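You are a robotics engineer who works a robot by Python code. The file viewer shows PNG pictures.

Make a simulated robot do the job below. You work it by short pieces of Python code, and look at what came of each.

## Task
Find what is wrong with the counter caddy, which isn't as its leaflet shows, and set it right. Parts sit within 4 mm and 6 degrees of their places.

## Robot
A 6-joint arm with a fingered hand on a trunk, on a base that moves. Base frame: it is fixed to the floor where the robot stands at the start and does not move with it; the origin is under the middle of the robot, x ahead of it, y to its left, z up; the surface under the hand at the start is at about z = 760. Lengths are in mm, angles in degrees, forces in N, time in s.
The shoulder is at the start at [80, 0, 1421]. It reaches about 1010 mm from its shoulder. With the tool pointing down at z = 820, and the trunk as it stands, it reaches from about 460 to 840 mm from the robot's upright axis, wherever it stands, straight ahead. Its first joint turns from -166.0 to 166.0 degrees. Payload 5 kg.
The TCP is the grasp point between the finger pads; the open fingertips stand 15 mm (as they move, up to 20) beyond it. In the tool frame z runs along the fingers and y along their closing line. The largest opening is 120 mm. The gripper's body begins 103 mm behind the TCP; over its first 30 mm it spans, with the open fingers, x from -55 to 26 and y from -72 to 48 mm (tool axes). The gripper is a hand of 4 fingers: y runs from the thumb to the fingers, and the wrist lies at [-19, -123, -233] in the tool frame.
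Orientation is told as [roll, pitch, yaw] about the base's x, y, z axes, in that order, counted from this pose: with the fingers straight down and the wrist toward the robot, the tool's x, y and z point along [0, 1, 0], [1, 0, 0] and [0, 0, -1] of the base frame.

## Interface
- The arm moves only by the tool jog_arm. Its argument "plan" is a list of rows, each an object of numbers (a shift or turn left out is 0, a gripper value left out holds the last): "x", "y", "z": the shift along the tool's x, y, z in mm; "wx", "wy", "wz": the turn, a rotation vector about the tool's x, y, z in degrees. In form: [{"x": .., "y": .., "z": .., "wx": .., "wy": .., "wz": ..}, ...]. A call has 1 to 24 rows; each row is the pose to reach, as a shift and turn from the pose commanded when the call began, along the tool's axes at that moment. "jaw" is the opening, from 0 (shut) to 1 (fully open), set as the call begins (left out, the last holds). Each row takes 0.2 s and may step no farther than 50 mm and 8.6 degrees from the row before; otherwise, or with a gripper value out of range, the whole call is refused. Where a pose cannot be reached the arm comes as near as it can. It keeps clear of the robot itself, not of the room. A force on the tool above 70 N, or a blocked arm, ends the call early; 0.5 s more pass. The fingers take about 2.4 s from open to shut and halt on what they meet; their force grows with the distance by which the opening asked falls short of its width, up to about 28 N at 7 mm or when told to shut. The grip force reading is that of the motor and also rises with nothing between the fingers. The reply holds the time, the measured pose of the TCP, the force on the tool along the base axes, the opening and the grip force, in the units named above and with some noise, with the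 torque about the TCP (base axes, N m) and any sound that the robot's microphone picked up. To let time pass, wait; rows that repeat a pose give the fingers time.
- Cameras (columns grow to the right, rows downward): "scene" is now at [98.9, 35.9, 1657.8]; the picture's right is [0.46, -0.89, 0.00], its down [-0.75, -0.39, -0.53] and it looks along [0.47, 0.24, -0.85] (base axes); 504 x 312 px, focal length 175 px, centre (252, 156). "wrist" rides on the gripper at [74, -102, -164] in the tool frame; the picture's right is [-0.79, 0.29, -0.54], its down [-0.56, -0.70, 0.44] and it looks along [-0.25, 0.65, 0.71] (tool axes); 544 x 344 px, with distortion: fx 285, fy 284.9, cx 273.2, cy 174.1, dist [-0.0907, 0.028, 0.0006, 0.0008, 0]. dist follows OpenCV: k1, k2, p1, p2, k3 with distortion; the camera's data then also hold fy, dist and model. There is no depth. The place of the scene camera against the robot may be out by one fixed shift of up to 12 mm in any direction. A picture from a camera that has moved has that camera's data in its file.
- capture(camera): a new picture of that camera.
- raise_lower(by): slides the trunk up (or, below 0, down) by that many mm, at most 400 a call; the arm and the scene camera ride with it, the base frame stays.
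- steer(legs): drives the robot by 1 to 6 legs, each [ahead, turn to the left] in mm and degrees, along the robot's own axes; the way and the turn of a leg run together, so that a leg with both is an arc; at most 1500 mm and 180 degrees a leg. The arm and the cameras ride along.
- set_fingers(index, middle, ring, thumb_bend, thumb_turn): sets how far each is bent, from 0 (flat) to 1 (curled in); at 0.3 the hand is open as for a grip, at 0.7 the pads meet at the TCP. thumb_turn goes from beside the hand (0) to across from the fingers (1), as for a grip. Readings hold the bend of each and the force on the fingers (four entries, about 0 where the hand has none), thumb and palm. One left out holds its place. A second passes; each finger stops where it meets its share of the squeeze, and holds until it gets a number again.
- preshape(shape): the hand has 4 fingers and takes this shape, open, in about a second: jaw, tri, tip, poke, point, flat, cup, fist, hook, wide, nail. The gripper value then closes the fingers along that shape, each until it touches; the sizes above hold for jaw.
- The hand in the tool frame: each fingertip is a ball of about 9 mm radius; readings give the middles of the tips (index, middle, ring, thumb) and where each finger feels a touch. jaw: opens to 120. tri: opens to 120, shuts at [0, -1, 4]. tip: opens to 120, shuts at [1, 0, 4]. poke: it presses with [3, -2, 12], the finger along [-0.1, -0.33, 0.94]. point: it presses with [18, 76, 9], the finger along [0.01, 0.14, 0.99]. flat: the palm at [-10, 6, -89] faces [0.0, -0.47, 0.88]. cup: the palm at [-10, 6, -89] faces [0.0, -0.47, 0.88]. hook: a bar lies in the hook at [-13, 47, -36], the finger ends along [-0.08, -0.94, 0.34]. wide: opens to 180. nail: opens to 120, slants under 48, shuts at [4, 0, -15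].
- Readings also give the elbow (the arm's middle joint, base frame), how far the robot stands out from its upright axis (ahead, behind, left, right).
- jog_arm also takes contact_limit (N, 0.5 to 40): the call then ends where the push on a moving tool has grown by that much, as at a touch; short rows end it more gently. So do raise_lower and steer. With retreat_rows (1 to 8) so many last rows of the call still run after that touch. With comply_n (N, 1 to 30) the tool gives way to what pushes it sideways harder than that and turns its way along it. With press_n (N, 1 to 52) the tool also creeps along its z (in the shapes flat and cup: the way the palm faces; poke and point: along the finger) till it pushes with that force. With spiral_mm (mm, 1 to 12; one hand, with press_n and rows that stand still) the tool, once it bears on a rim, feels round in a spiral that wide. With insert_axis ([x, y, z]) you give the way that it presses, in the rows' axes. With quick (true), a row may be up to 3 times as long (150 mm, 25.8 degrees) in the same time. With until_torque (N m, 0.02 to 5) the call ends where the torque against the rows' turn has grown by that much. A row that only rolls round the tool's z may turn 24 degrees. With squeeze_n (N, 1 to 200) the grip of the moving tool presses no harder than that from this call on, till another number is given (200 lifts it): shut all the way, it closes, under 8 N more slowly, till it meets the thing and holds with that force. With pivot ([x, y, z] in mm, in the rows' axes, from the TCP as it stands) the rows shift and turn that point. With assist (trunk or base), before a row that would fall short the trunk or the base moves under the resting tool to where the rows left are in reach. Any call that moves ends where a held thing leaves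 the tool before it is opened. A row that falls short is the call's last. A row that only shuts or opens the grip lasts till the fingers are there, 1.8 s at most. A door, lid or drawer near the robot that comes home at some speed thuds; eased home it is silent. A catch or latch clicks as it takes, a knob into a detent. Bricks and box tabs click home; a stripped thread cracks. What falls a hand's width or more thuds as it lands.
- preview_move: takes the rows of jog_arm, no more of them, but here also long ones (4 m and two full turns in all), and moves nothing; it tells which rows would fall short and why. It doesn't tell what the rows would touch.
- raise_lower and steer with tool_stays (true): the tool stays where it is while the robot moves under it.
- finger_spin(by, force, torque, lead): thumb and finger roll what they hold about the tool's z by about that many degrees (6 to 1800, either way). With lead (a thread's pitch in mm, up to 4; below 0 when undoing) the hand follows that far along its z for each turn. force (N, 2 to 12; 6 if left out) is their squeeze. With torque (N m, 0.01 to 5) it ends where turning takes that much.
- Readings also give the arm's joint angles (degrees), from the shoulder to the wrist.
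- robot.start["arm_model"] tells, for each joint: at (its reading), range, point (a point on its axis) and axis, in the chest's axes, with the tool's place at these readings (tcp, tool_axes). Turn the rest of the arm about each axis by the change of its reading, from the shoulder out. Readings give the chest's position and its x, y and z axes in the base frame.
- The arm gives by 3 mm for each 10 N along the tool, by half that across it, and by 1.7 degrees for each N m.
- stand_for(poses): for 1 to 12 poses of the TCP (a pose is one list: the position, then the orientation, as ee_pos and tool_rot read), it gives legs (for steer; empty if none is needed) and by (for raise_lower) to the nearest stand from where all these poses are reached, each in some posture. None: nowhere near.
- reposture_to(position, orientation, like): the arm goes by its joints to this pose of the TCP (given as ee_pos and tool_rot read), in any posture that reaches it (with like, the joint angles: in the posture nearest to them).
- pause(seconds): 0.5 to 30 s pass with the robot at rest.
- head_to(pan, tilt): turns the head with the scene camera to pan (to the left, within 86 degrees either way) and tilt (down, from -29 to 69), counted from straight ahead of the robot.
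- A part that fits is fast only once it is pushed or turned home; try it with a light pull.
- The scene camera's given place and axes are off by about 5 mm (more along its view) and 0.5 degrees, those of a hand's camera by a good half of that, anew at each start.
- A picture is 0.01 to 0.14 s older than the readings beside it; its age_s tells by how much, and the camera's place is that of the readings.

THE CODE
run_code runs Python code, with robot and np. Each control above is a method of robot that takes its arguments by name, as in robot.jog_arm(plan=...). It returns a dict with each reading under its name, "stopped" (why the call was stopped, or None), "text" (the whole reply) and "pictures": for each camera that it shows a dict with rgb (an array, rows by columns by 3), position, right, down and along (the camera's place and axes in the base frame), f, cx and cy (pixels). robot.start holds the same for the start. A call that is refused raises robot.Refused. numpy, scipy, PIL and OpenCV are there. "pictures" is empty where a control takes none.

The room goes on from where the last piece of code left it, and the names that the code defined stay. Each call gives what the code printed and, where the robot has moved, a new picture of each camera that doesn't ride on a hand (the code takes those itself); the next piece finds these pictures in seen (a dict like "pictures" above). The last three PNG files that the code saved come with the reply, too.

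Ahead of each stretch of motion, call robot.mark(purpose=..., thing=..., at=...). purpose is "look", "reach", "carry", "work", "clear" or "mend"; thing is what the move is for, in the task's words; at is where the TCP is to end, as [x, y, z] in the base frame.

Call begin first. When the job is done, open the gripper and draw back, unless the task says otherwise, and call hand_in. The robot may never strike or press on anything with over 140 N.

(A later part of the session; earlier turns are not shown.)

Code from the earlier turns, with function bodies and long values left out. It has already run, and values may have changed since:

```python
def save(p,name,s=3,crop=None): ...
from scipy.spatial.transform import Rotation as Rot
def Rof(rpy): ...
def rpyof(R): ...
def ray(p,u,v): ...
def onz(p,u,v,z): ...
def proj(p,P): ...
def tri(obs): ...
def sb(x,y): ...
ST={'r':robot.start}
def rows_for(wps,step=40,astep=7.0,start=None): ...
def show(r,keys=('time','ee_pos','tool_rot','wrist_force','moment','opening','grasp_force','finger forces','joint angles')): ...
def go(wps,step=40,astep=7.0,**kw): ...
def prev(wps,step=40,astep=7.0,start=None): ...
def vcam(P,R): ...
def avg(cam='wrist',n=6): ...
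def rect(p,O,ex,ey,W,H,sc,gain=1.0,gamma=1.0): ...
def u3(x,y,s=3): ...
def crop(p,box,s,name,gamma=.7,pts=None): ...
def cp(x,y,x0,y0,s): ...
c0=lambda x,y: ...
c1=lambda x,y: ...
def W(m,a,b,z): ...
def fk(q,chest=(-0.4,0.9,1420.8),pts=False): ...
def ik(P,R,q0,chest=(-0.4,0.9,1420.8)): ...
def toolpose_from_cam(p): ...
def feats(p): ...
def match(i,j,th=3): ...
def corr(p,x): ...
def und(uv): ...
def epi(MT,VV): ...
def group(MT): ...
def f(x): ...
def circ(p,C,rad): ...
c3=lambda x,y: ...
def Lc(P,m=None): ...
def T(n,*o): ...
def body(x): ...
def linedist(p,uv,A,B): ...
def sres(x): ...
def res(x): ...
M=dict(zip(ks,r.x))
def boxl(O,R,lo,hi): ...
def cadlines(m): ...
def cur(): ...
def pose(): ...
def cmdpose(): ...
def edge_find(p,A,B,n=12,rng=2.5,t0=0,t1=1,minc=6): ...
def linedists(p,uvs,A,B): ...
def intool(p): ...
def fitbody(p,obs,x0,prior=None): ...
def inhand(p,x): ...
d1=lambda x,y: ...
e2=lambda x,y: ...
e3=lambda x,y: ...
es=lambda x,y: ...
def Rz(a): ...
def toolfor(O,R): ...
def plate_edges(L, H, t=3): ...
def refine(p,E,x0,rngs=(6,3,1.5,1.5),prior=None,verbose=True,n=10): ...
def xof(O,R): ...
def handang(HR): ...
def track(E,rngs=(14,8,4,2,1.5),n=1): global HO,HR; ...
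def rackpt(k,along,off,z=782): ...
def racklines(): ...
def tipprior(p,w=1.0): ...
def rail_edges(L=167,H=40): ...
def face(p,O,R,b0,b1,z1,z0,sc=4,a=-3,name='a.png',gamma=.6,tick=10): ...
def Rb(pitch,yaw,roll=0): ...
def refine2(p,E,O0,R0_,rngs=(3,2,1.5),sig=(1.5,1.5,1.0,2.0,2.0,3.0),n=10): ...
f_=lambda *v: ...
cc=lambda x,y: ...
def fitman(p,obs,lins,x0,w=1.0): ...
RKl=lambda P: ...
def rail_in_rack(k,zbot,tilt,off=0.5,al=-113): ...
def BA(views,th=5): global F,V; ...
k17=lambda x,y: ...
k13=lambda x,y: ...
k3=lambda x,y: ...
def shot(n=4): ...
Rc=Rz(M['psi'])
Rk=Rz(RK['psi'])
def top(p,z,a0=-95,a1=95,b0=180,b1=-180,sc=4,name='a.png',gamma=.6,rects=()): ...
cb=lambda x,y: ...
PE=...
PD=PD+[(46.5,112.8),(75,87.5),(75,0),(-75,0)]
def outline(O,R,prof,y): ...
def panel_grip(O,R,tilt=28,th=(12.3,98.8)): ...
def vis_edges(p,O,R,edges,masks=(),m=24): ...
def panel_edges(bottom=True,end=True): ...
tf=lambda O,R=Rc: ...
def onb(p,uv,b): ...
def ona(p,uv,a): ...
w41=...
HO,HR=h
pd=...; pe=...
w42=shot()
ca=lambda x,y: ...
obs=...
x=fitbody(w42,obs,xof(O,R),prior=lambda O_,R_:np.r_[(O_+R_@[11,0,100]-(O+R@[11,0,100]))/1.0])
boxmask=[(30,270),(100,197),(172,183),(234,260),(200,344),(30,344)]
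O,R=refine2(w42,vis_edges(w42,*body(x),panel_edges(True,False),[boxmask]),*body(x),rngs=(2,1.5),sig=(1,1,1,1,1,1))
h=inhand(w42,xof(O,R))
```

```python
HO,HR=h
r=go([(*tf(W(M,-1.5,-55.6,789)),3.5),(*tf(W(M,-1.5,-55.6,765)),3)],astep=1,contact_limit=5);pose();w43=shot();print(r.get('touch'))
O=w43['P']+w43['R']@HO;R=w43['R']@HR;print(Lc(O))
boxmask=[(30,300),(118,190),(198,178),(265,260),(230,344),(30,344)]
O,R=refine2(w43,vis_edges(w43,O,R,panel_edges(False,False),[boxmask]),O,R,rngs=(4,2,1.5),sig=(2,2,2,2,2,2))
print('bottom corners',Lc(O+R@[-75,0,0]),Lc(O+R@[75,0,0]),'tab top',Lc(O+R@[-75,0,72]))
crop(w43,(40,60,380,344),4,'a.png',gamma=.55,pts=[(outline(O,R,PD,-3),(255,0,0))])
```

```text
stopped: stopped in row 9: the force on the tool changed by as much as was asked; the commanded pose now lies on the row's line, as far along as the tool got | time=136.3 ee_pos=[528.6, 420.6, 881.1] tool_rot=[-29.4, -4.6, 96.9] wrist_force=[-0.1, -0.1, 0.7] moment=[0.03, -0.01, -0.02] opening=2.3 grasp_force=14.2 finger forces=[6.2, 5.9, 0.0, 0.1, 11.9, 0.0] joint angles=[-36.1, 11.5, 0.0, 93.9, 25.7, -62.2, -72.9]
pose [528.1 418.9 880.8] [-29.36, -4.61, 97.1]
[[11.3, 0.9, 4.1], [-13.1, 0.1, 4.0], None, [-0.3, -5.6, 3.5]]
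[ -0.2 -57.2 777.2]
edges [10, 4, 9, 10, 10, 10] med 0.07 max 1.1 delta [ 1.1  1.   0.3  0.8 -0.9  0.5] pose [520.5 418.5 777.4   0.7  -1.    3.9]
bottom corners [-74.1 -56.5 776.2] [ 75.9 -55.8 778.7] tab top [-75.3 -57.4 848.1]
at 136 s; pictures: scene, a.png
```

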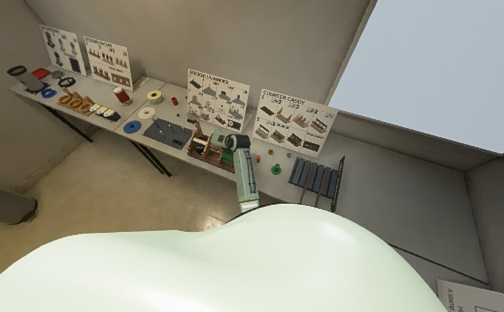

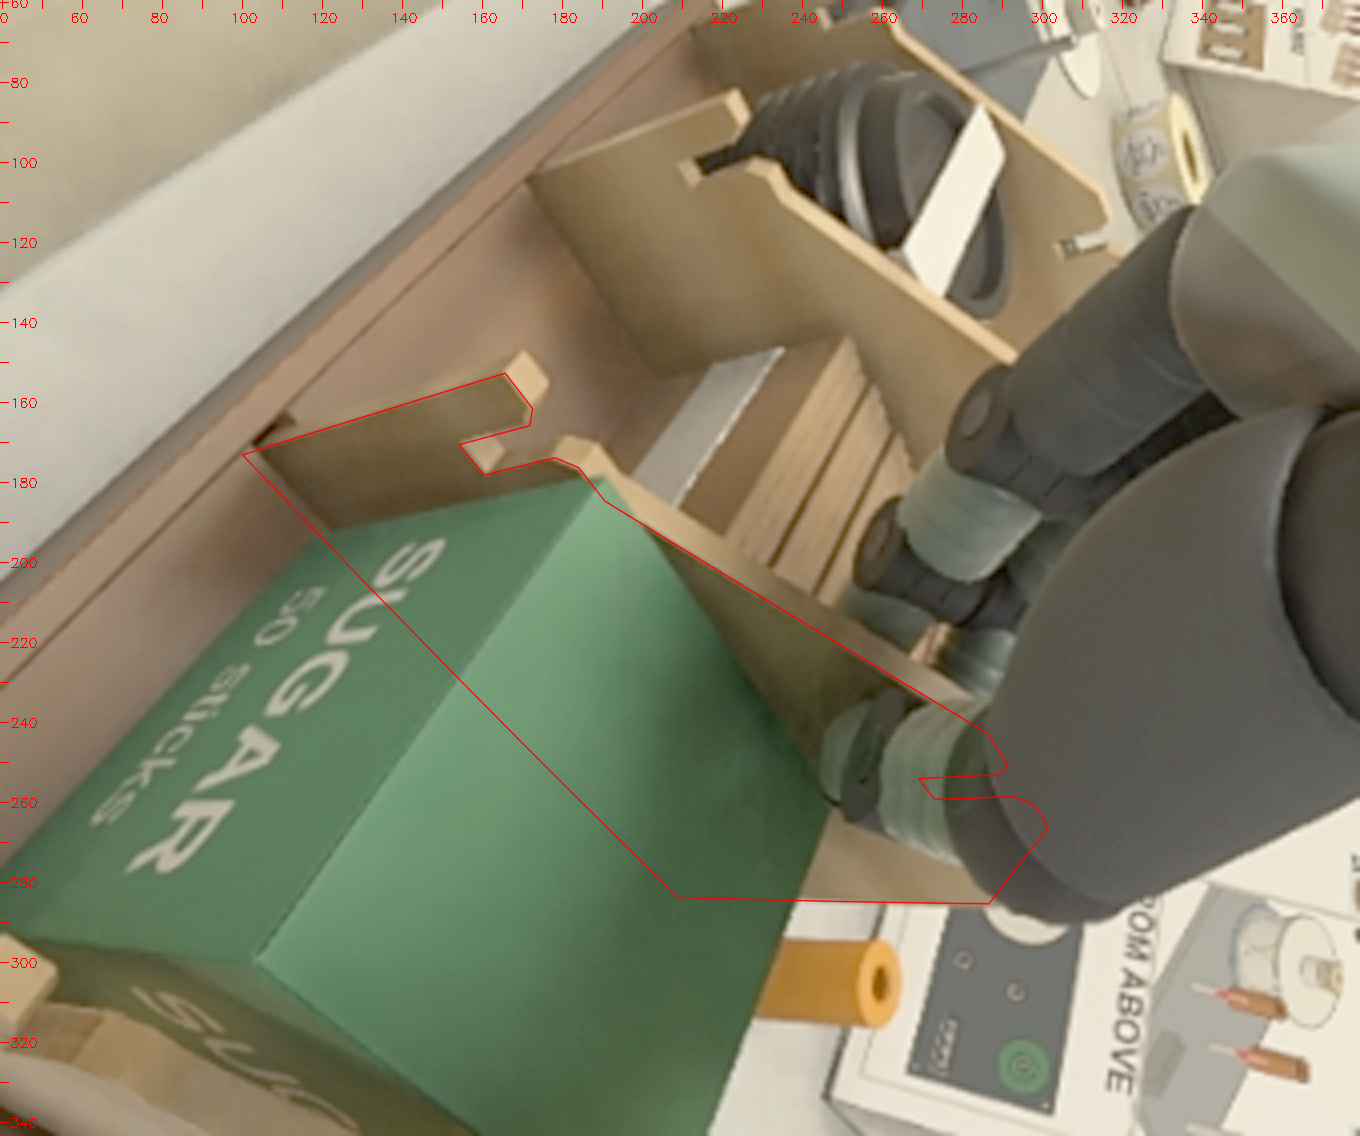

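```python
Pm,Rm=cur()
r=go([(Pm+Rc@[-2.8,0.8,0.3],None),(Pm+Rc@[-2.8,0.8,-11.5],None,2.5)],contact_limit=6);pose();w44=shot();print(r.get('touch'))
O=w44['P']+w44['R']@HO;R=w44['R']@HR;print(Lc(O))
boxmask=[(30,300),(122,186),(204,174),(272,260),(236,344),(30,344)]
O,R=refine2(w44,vis_edges(w44,O,R,panel_edges(False,False),[boxmask]),O,R,rngs=(4,2,1.5),sig=(2,2,2,2,2,2))
print('bottom corners',Lc(O+R@[-75,0,0]),Lc(O+R@[75,0,0]),'tab top',Lc(O+R@[-75,0,72]))
crop(w44,(40,60,380,344),4,'a.png',gamma=.55,pts=[(outline(O,R,PD,-3),(255,0,0))])
```

```text
stopped: stopped in row 6: the force on the tool changed by as much as was asked; the commanded pose now lies on the row's line, as far along as the tool got | time=138.2 ee_pos=[525.4, 422.1, 874.8] tool_rot=[-29.4, -4.6, 96.9] wrist_force=[0.7, 0.1, 0.0] moment=[-0.01, -0.01, -0.01] opening=1.8 grasp_force=13.6 finger forces=[7.2, 5.7, 0.0, 0.1, 14.5, 0.0] joint angles=[-36.5, 11.1, 0.0, 93.5, 25.5, -61.2, -72.9]
pose [525.4 421.5 875.4] [-29.38, -4.59, 97.1]
[[11.9, 0.9, 3.9], [-10.8, 0.1, 3.7], None, [0.1, -7.2, 5.2]]
[ -2.8 -54.4 771.8]
edges [10, 3, 9, 10, 10] med 0.06 max 1.1 delta [ 1.8 -0.5 -0.1 -0.2 -1.   0.7] pose [518.6 419.7 771.7  -0.3  -1.1   4.1]
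bottom corners [-76.  -55.5 770.3] [ 74.  -54.2 773.1] tab top [-77.3 -55.2 842.3]
at 138 s; pictures: scene, a.png
```

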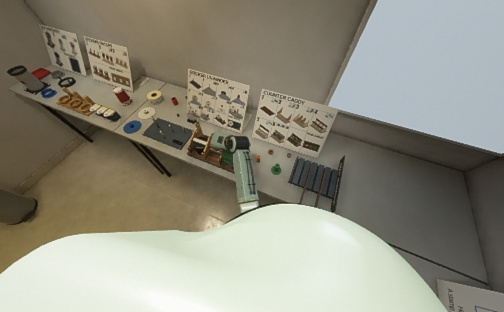

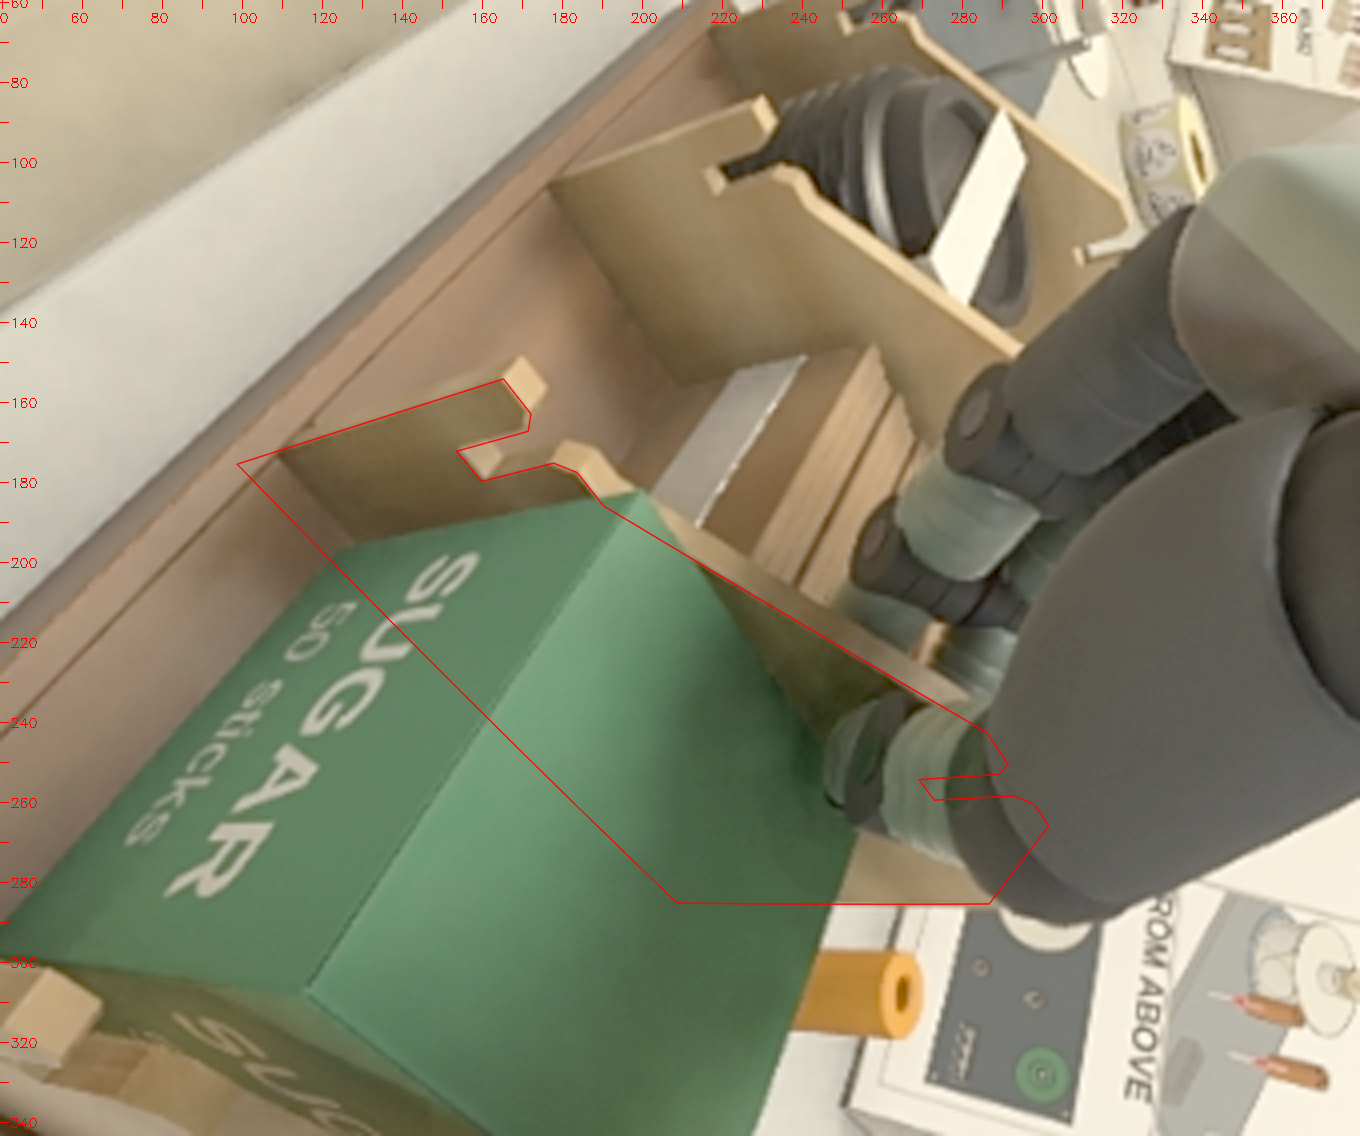

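```python
Pm,Rm=cur();robot.mark(purpose='clear',thing='divider',at=(Pm-Rm[:,2]*70).round().tolist())
rows=rows_for([(Pm+[0,0,.5],None),(Pm+[0,0,1.5],None),(Pm+[0,0,2],None),(Pm-Rm[:,2]*12,None),(Pm-Rm[:,2]*36,None),(Pm-Rm[:,2]*70,None)])
r=robot.jog_arm(plan=rows,jaw=0.17);ST['r']=r;show(r);w45=shot()
res_={}
for nm,b,end in(('left end',145.5,True),('left div',45.6,False),('right div',-54.8,False)):
    O0=W(M,-1.2,b,770);ed=[((-75,-3,20),(-75,-3,70)),((-75,3,20),(-75,3,70)),((-48.2,3,72),(17,3,112.8)),((-58.4,-3,54),(-58.4,-3,68))]+([((-48.2,-3,72),(17,-3,112.8))] if b>0 else [((-10,-3,95.9),(17,-3,112.8)),((75,-3,40),(75,-3,85))])
    Oo,Ro=refine2(w45,vis_edges(w45,O0,Rc,ed),O0,Rc,rngs=(4,2,1.5),sig=(.7,.7,1,4,1,.5));print(nm,Lc(Oo),Lc(Oo+Ro@[-62,0,72]),Lc(Oo+Ro@[33,0,112.8]));res_[nm]=outline(Oo,Ro,PE if end else PD,-3)
crop(w45,(40,60,380,344),4,'b.png',gamma=.6,pts=[(v,(255,0,0)) for v in res_.values()])
# front rail in the rack
Rr=Rk@Rz(-90)@Rot.from_euler('x',1.5,degrees=True).as_matrix();Or=rackpt(3,-116,.8,803)
PG=Or+[0,0,-11];RG=Rr@Rof([0,-3,0])
robot.mark(purpose='reach',thing='front rail in the rack',at=PG.round().tolist())
wps=[((520,330,950),Rb(-14,58)),((545,190,940),Rb(-6,8)),((535,40,905),Rb(-4,-48)),(PG+[2,12,62],Rb(-3,-80)),(PG+[0,0,42],RG)]
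print(len(rows_for(wps,46,8.4)))
```

```text
stopped: None | time=140.9 ee_pos=[495.2, 411.0, 937.3] tool_rot=[-29.4, -4.6, 96.9] wrist_force=[0.1, 0.3, 0.5] moment=[-0.02, 0.02, 0.01] opening=21.2 grasp_force=0.0 finger forces=[0.1, 0.0, 0.0, 0.1, 0.1, 0.1] joint angles=[-38.0, 9.0, 0.0, 106.9, 22.5, -71.0, -66.5]
edges [10, 7, 4, 3, 9] med 0.24 max 1.5 delta [-0.8  0.2 -0.   1.2 -0.5 -0.4] pose [504.7 619.8 770.    1.2  -0.5   3.2]
left end [ -2.  145.7 770. ] [-64.7 144.6 841.4] [ 30.  143.1 883. ]
edges [10, 6, 9, 9, 10] med 0.37 max 1.2 delta [-0.5  0.2 -0.2  1.2 -1.8 -0.7] pose [511.5 520.1 769.8   1.2  -1.8   2.9]
left div [ -1.7  45.8 769.8] [-65.9  45.2 839.8] [ 27.8  43.1 883.5]
edges [10, 3, 10, 10, 10, 10] med 0.08 max 0.6 delta [-0.4  0.7 -0.5  1.6  0.3  0.5] pose [517.9 420.4 769.5   1.6   0.3   4.2]
right div [ -1.6 -54.1 769.5] [-63.2 -56.7 841.8] [ 32.  -57.  882.1]
24
at 141 s; pictures: scene, b.png
```

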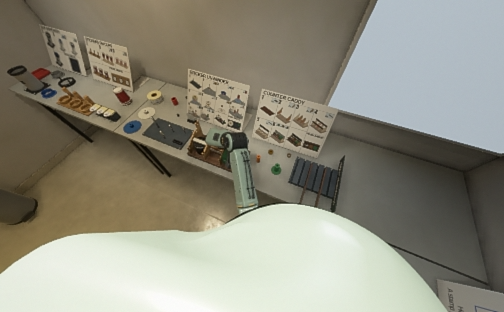

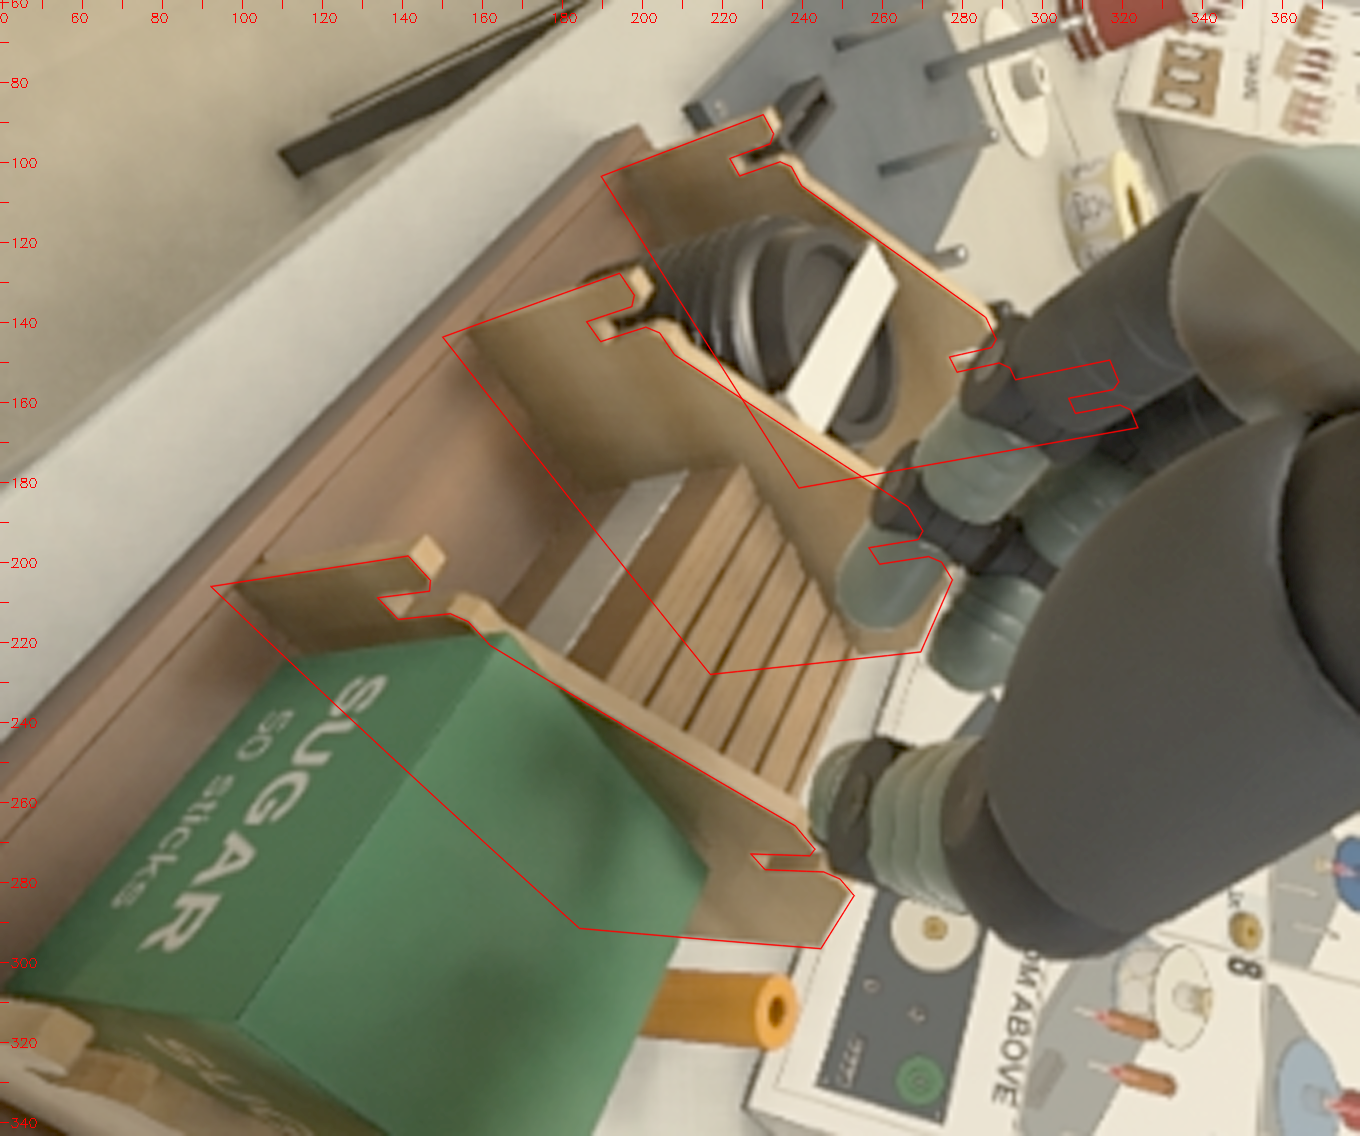

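```python
pr=prev(wps,46,8.4)
if 'every row is in reach' in pr:
    go(wps,46,8.4,jaw=0.22);pose();w46=shot()
    def long_edges(L,H,hs=None):
        hs=H if hs is None else hs
        return [((3,L,0),(3,0,0)),((3,0,0),(3,-L,0)),((-3,L,0),(-3,0,0)),((-3,0,0),(-3,-L,0)),((-3,L,0),(-3,L,-hs)),((-3,-L,0),(-3,-L,-H)),((-3,-60,-H),(-3,-140,-H))]
    O,R=refine2(w46,vis_edges(w46,Or,Rr,long_edges(168,39.6,16)),Or,Rr,rngs=(6,4,2,1.5),sig=(1,4,2,2,2,.7));print(RKl(O))
    crop(w46,(0,0,544,344),3,'a.png',pts=[(l,(255,0,0)) for l in boxl(O,R,(-3,-168,-39.6),(3,168,0))])
```

```text
would fall short: row 24 (row 24: the arm would meet the robot's body; short by 19.0 mm and 290.0 degrees; another posture of the arm reaches the last pose; with assist the robot looks for a place from which the rows are in reach)
fingertips at the last pose, as now bent (base frame): [[523.0, -71.0, 829.0], [500.0, -73.0, 830.0], [474.0, -44.0, 898.0], [508.0, -33.0, 828.0]]
at 141 s; pictures: scene
```

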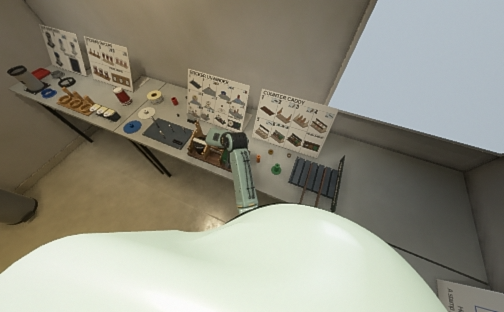

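```python
_rows_for=rows_for
def rows_for(wps,step=40,astep=7.0,start=None):
    rows=_rows_for(wps,step,astep,start);pv=np.zeros(3)
    for r_ in rows:
        v=np.array([r_['wx'],r_['wy'],r_['wz']]);n=np.linalg.norm(v)
        if n>90 and v@pv<0: v=v*(1-360/n);r_.update(wx=float(v[0]),wy=float(v[1]),wz=float(v[2]))
        pv=v
    return rows
def long_edges(L,H,hs=None):
    hs=H if hs is None else hs
    return [((3,L,0),(3,0,0)),((3,0,0),(3,-L,0)),((-3,L,0),(-3,0,0)),((-3,0,0),(-3,-L,0)),((-3,L,0),(-3,L,-hs)),((-3,-L,0),(-3,-L,-H)),((-3,-60,-H),(-3,-140,-H))]
try: pr=prev(wps,46,8.4)
except robot.Refused as e: print(e);pr={}
if 'every row is in reach' in pr:
    go(wps,46,8.4,jaw=0.22);pose();w46=shot()
    O,R=refine2(w46,vis_edges(w46,Or,Rr,long_edges(168,39.6,16)),Or,Rr,rngs=(6,4,2,1.5),sig=(1,4,2,2,2,.7));print(RKl(O))
    crop(w46,(0,0,544,344),3,'a.png',pts=[(l,(255,0,0)) for l in boxl(O,R,(-3,-168,-39.6),(3,168,0))])
```

```text
every row is in reach
fingertips at the last pose, as now bent (base frame): [[523.0, -72.0, 829.0], [500.0, -73.0, 830.0], [474.0, -44.0, 898.0], [508.0, -33.0, 828.0]]
stopped: None | time=146.3 ee_pos=[509.0, -53.3, 834.4] tool_rot=[1.5, -2.9, -86.3] wrist_force=[-0.1, -0.4, 0.2] moment=[-0.03, 0.0, -0.02] opening=25.8 grasp_force=0.1 finger forces=[0.0, 0.1, 0.0, 0.0, 0.0, 0.0] joint angles=[-11.4, 3.5, 0.0, 100.2, -41.3, -104.2, 87.7]
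pose [509.2 -52.7 835.6] [1.51, -3.0, -86.16]
edges [10, 10, 9, 9, 10, 10, 10] med 0.04 max 0.7 delta [-0.5  0.3 -1.4  0.8 -0.4  0.2] pose [510.5 -53.8 801.6   2.3  -0.4 -86.1]
[-115.7  153.7  801.6]
at 146 s; pictures: scene, a.png
```

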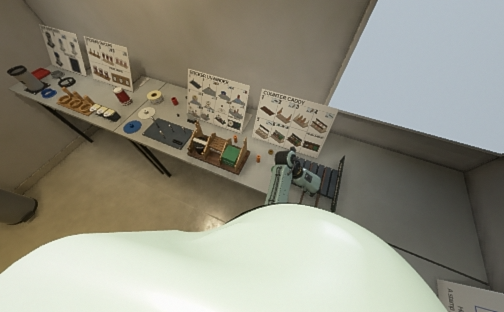

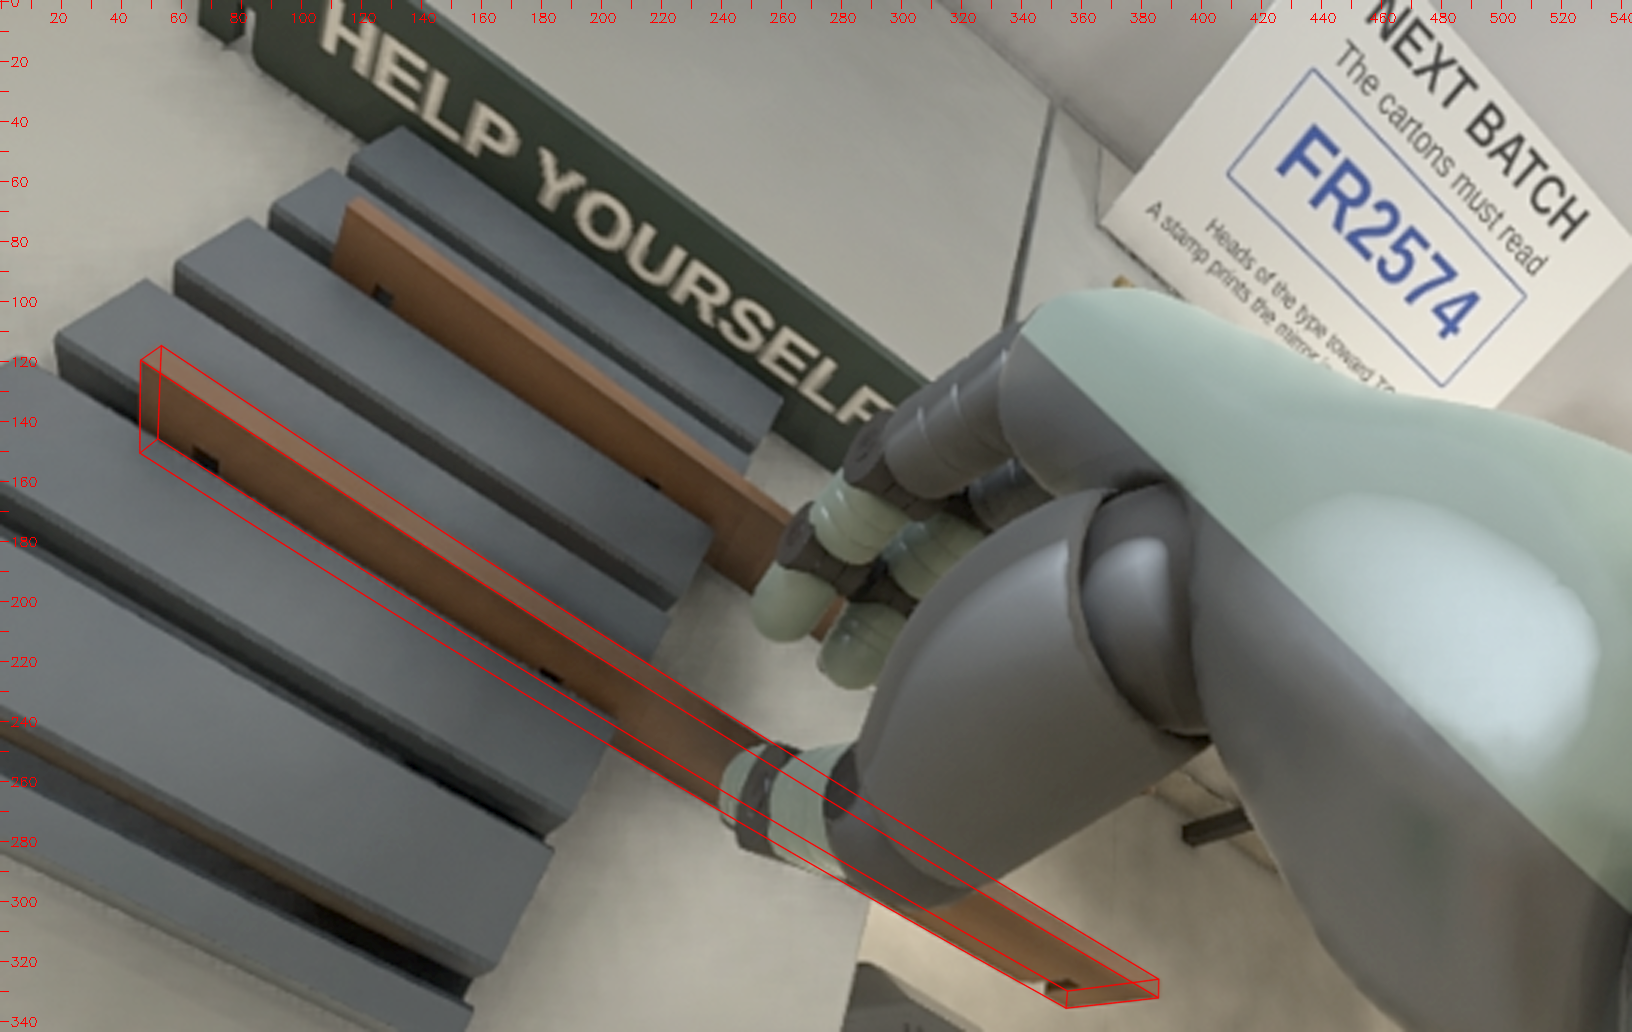

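```python
Pc,Rcm=cmdpose();Pm,Rm=cur();print('cmd-actual',Pc-Pm)
PG=O+R@[0,3,-9];RG=Rk@Rz(-90)@Rot.from_euler('x',2.3,degrees=True).as_matrix()@Rof([0,-3,0]);PG2=PG-(Pc-Pm)*.6
go([(PG2+[0,0,16],RG,14),(PG2,RG,8)]);pose()
r=robot.jog_arm(plan=[{'x':0}],jaw=0.0,squeeze_n=12);ST['r']=r;show(r);print(r['fingertips'])
w47=shot();HO,HR=inhand(w47,xof(O,R))
robot.mark(purpose='carry',thing='front rail, into the front slots',at=W(M,-62.4,3,835).round().tolist())
Pm,Rm=cur()
r=go([(Pm+[0,0,32],None,6.5)],contact_limit=8);print(r['fingertips']);pose()
w48=shot();O=w48['P']+w48['R']@HO;R=w48['R']@HR
def full_edges(L,H): return [((3,L,0),(3,0,0)),((3,0,0),(3,-L,0)),((-3,L,0),(-3,0,0)),((-3,0,0),(-3,-L,0)),((-3,L,0),(-3,L,-H)),((-3,-L,0),(-3,-L,-H)),((-3,-60,-H),(-3,-140,-H)),((-3,140,-H),(-3,60,-H))]
O,R=refine2(w48,vis_edges(w48,O,R,full_edges(168,39.6)),O,R,rngs=(6,4,2,1.5),sig=(1.5,1.5,1.5,2,3,4));h=inhand(w48,xof(O,R));print(h[0],handang(h[1]))
crop(w48,(0,0,544,344),3,'a.png',pts=[(l,(255,0,0)) for l in boxl(O,R,(-3,-168,-39.6),(3,168,0))])
```

```text
cmd-actual [ 0.2 -0.6 -2.3]
stopped: None | time=147.6 ee_pos=[514.7, -52.5, 791.4] tool_rot=[2.3, -3.1, -86.6] wrist_force=[1.0, 0.3, 0.2] moment=[0.02, -0.03, 0.01] opening=25.8 grasp_force=0.0 finger forces=[0.0, 0.0, 0.0, 0.0, 0.1, 0.1] joint angles=[-11.5, 3.5, 0.0, 93.0, -40.4, -98.3, 93.4]
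pose [514.1 -52.5 792. ] [2.32, -3.13, -86.46]
stopped: None | time=149.3 ee_pos=[514.4, -52.7, 791.1] tool_rot=[2.3, -3.1, -86.6] wrist_force=[0.6, -1.0, 0.0] moment=[-0.04, 0.02, -0.02] opening=4.7 grasp_force=11.9 finger forces=[5.5, 4.5, 0.1, 0.0, 9.4, 0.0] joint angles=[-11.5, 3.4, 0.0, 93.0, -40.4, -98.3, 93.4]
[[10.8, 10.5, 4.6], [-10.6, 11.0, 3.9], [-33.4, -8.3, -70.9], [0.1, -10.0, 3.1]]
stopped: None | time=151.0 ee_pos=[515.6, -53.3, 823.9] tool_rot=[2.4, -3.1, -86.5] wrist_force=[0.0, 0.3, -0.2] moment=[-0.03, 0.0, 0.02] opening=4.7 grasp_force=11.9 finger forces=[5.1, 4.7, 0.1, 0.0, 9.9, 0.0] joint angles=[-11.4, 3.7, 0.0, 98.1, -41.1, -102.2, 89.7]
[[11.2, 9.4, 3.5], [-10.6, 11.0, 3.9], [-32.8, -5.5, -77.5], [0.1, -10.0, 3.1]]
pose [514.7 -53.1 824.2] [2.4, -2.98, -86.56]
edges [10, 2, 9, 9, 10, 10, 10, 3] med 0.07 max 1.1 delta [-0.5 -1.3  0.1  0.2  0.   0.4] pose [510.1 -53.8 834.2   2.5  -0.2 -85.8]
[ -4.2   1.  -10.2] [0.2 2.8 0.7]
at 151 s; pictures: scene, a.png
```

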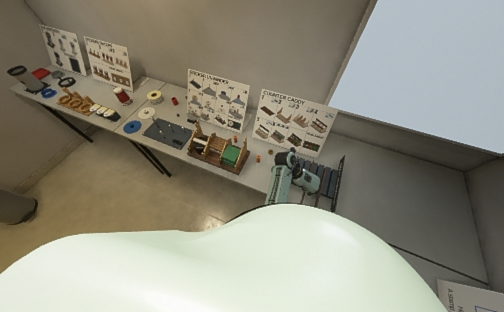

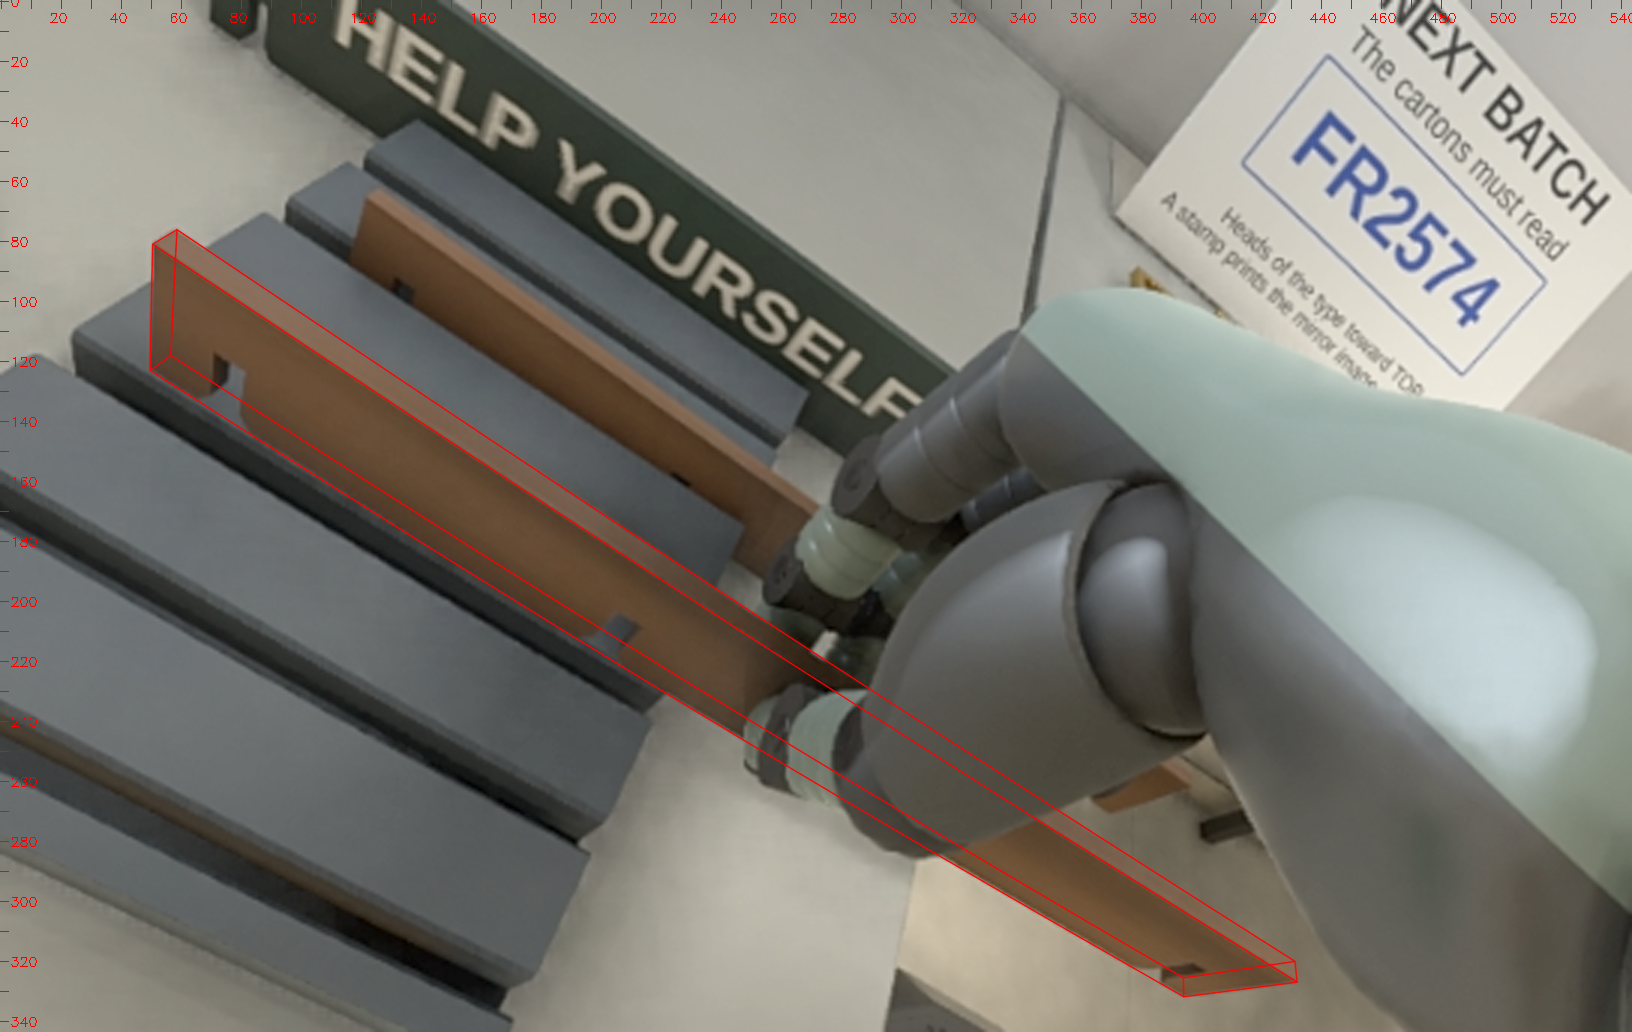

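```python
HO,HR=h
Pa,Ra=tf(W(M,-62.4,0,842+10+39.6));print(Pa)
wps=[((512,-42,865),Rb(-4,-80),25),((508,45,905),Rb(-4,-44)),((488,160,925),Rb(-3,-16)),((462,300,928),Rb(-3,0)),(Pa+[-2,-22,36],Ra),(Pa+[0,0,14],Ra,18),(Pa,Ra,8)]
print(len(rows_for(wps,46,7.5)))
pr=prev(wps,46,7.5)
if 'every row is in reach' in pr:
    go(wps,46,7.5);pose();w49=shot();O=w49['P']+w49['R']@HO;R=w49['R']@HR
    O,R=refine2(w49,vis_edges(w49,O,R,full_edges(168,39.6)),O,R,rngs=(5,3,2,1.5),sig=(1.5,1.5,1.5,2,3,4));h=inhand(w49,xof(O,R));print(h[0],handang(h[1]),Lc(O))
    crop(w49,(0,0,544,344),3,'a.png',pts=[(l,(255,0,0)) for l in boxl(O,R,(-3,-168,-39.6),(3,168,0))])
    crop(w49,(20,60,240,270),6,'b.png',gamma=.6);crop(w49,(255,235,445,344),8,'c.png',gamma=.6)
```

```text
[453.1 474.7 881.4]
23
every row is in reach
fingertips at the last pose, as now bent (base frame): [[462.0, 486.0, 878.0], [464.0, 464.0, 878.0], [446.0, 441.0, 959.0], [442.0, 473.0, 878.0]]
stopped: None | time=156.1 ee_pos=[452.3, 473.9, 880.6] tool_rot=[-0.3, -2.3, 2.9] wrist_force=[0.2, 0.0, -0.7] moment=[-0.01, 0.06, 0.02] opening=4.7 grasp_force=11.4 finger forces=[4.9, 4.6, 0.0, 0.0, 9.5, 0.0] joint angles=[-61.8, 19.4, 0.0, 87.2, -33.1, -84.7, 55.2]
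pose [451.  474.3 882.2] [-0.2, -2.29, 3.09]
edges [10, 10, 10, 10, 10, 10, 8, 10] med 0.06 max 0.8 delta [ 0.  -0.3  0.1  0.3  0.1  0.4] pose [451.8 469.8 892.5   0.3   0.6   4.1]
[ -4.5   1.  -10.2] [0.5 2.9 1.1] [-64.4  -0.6 892.5]
at 156 s; pictures: scene, a.png, b.png, c.png
```

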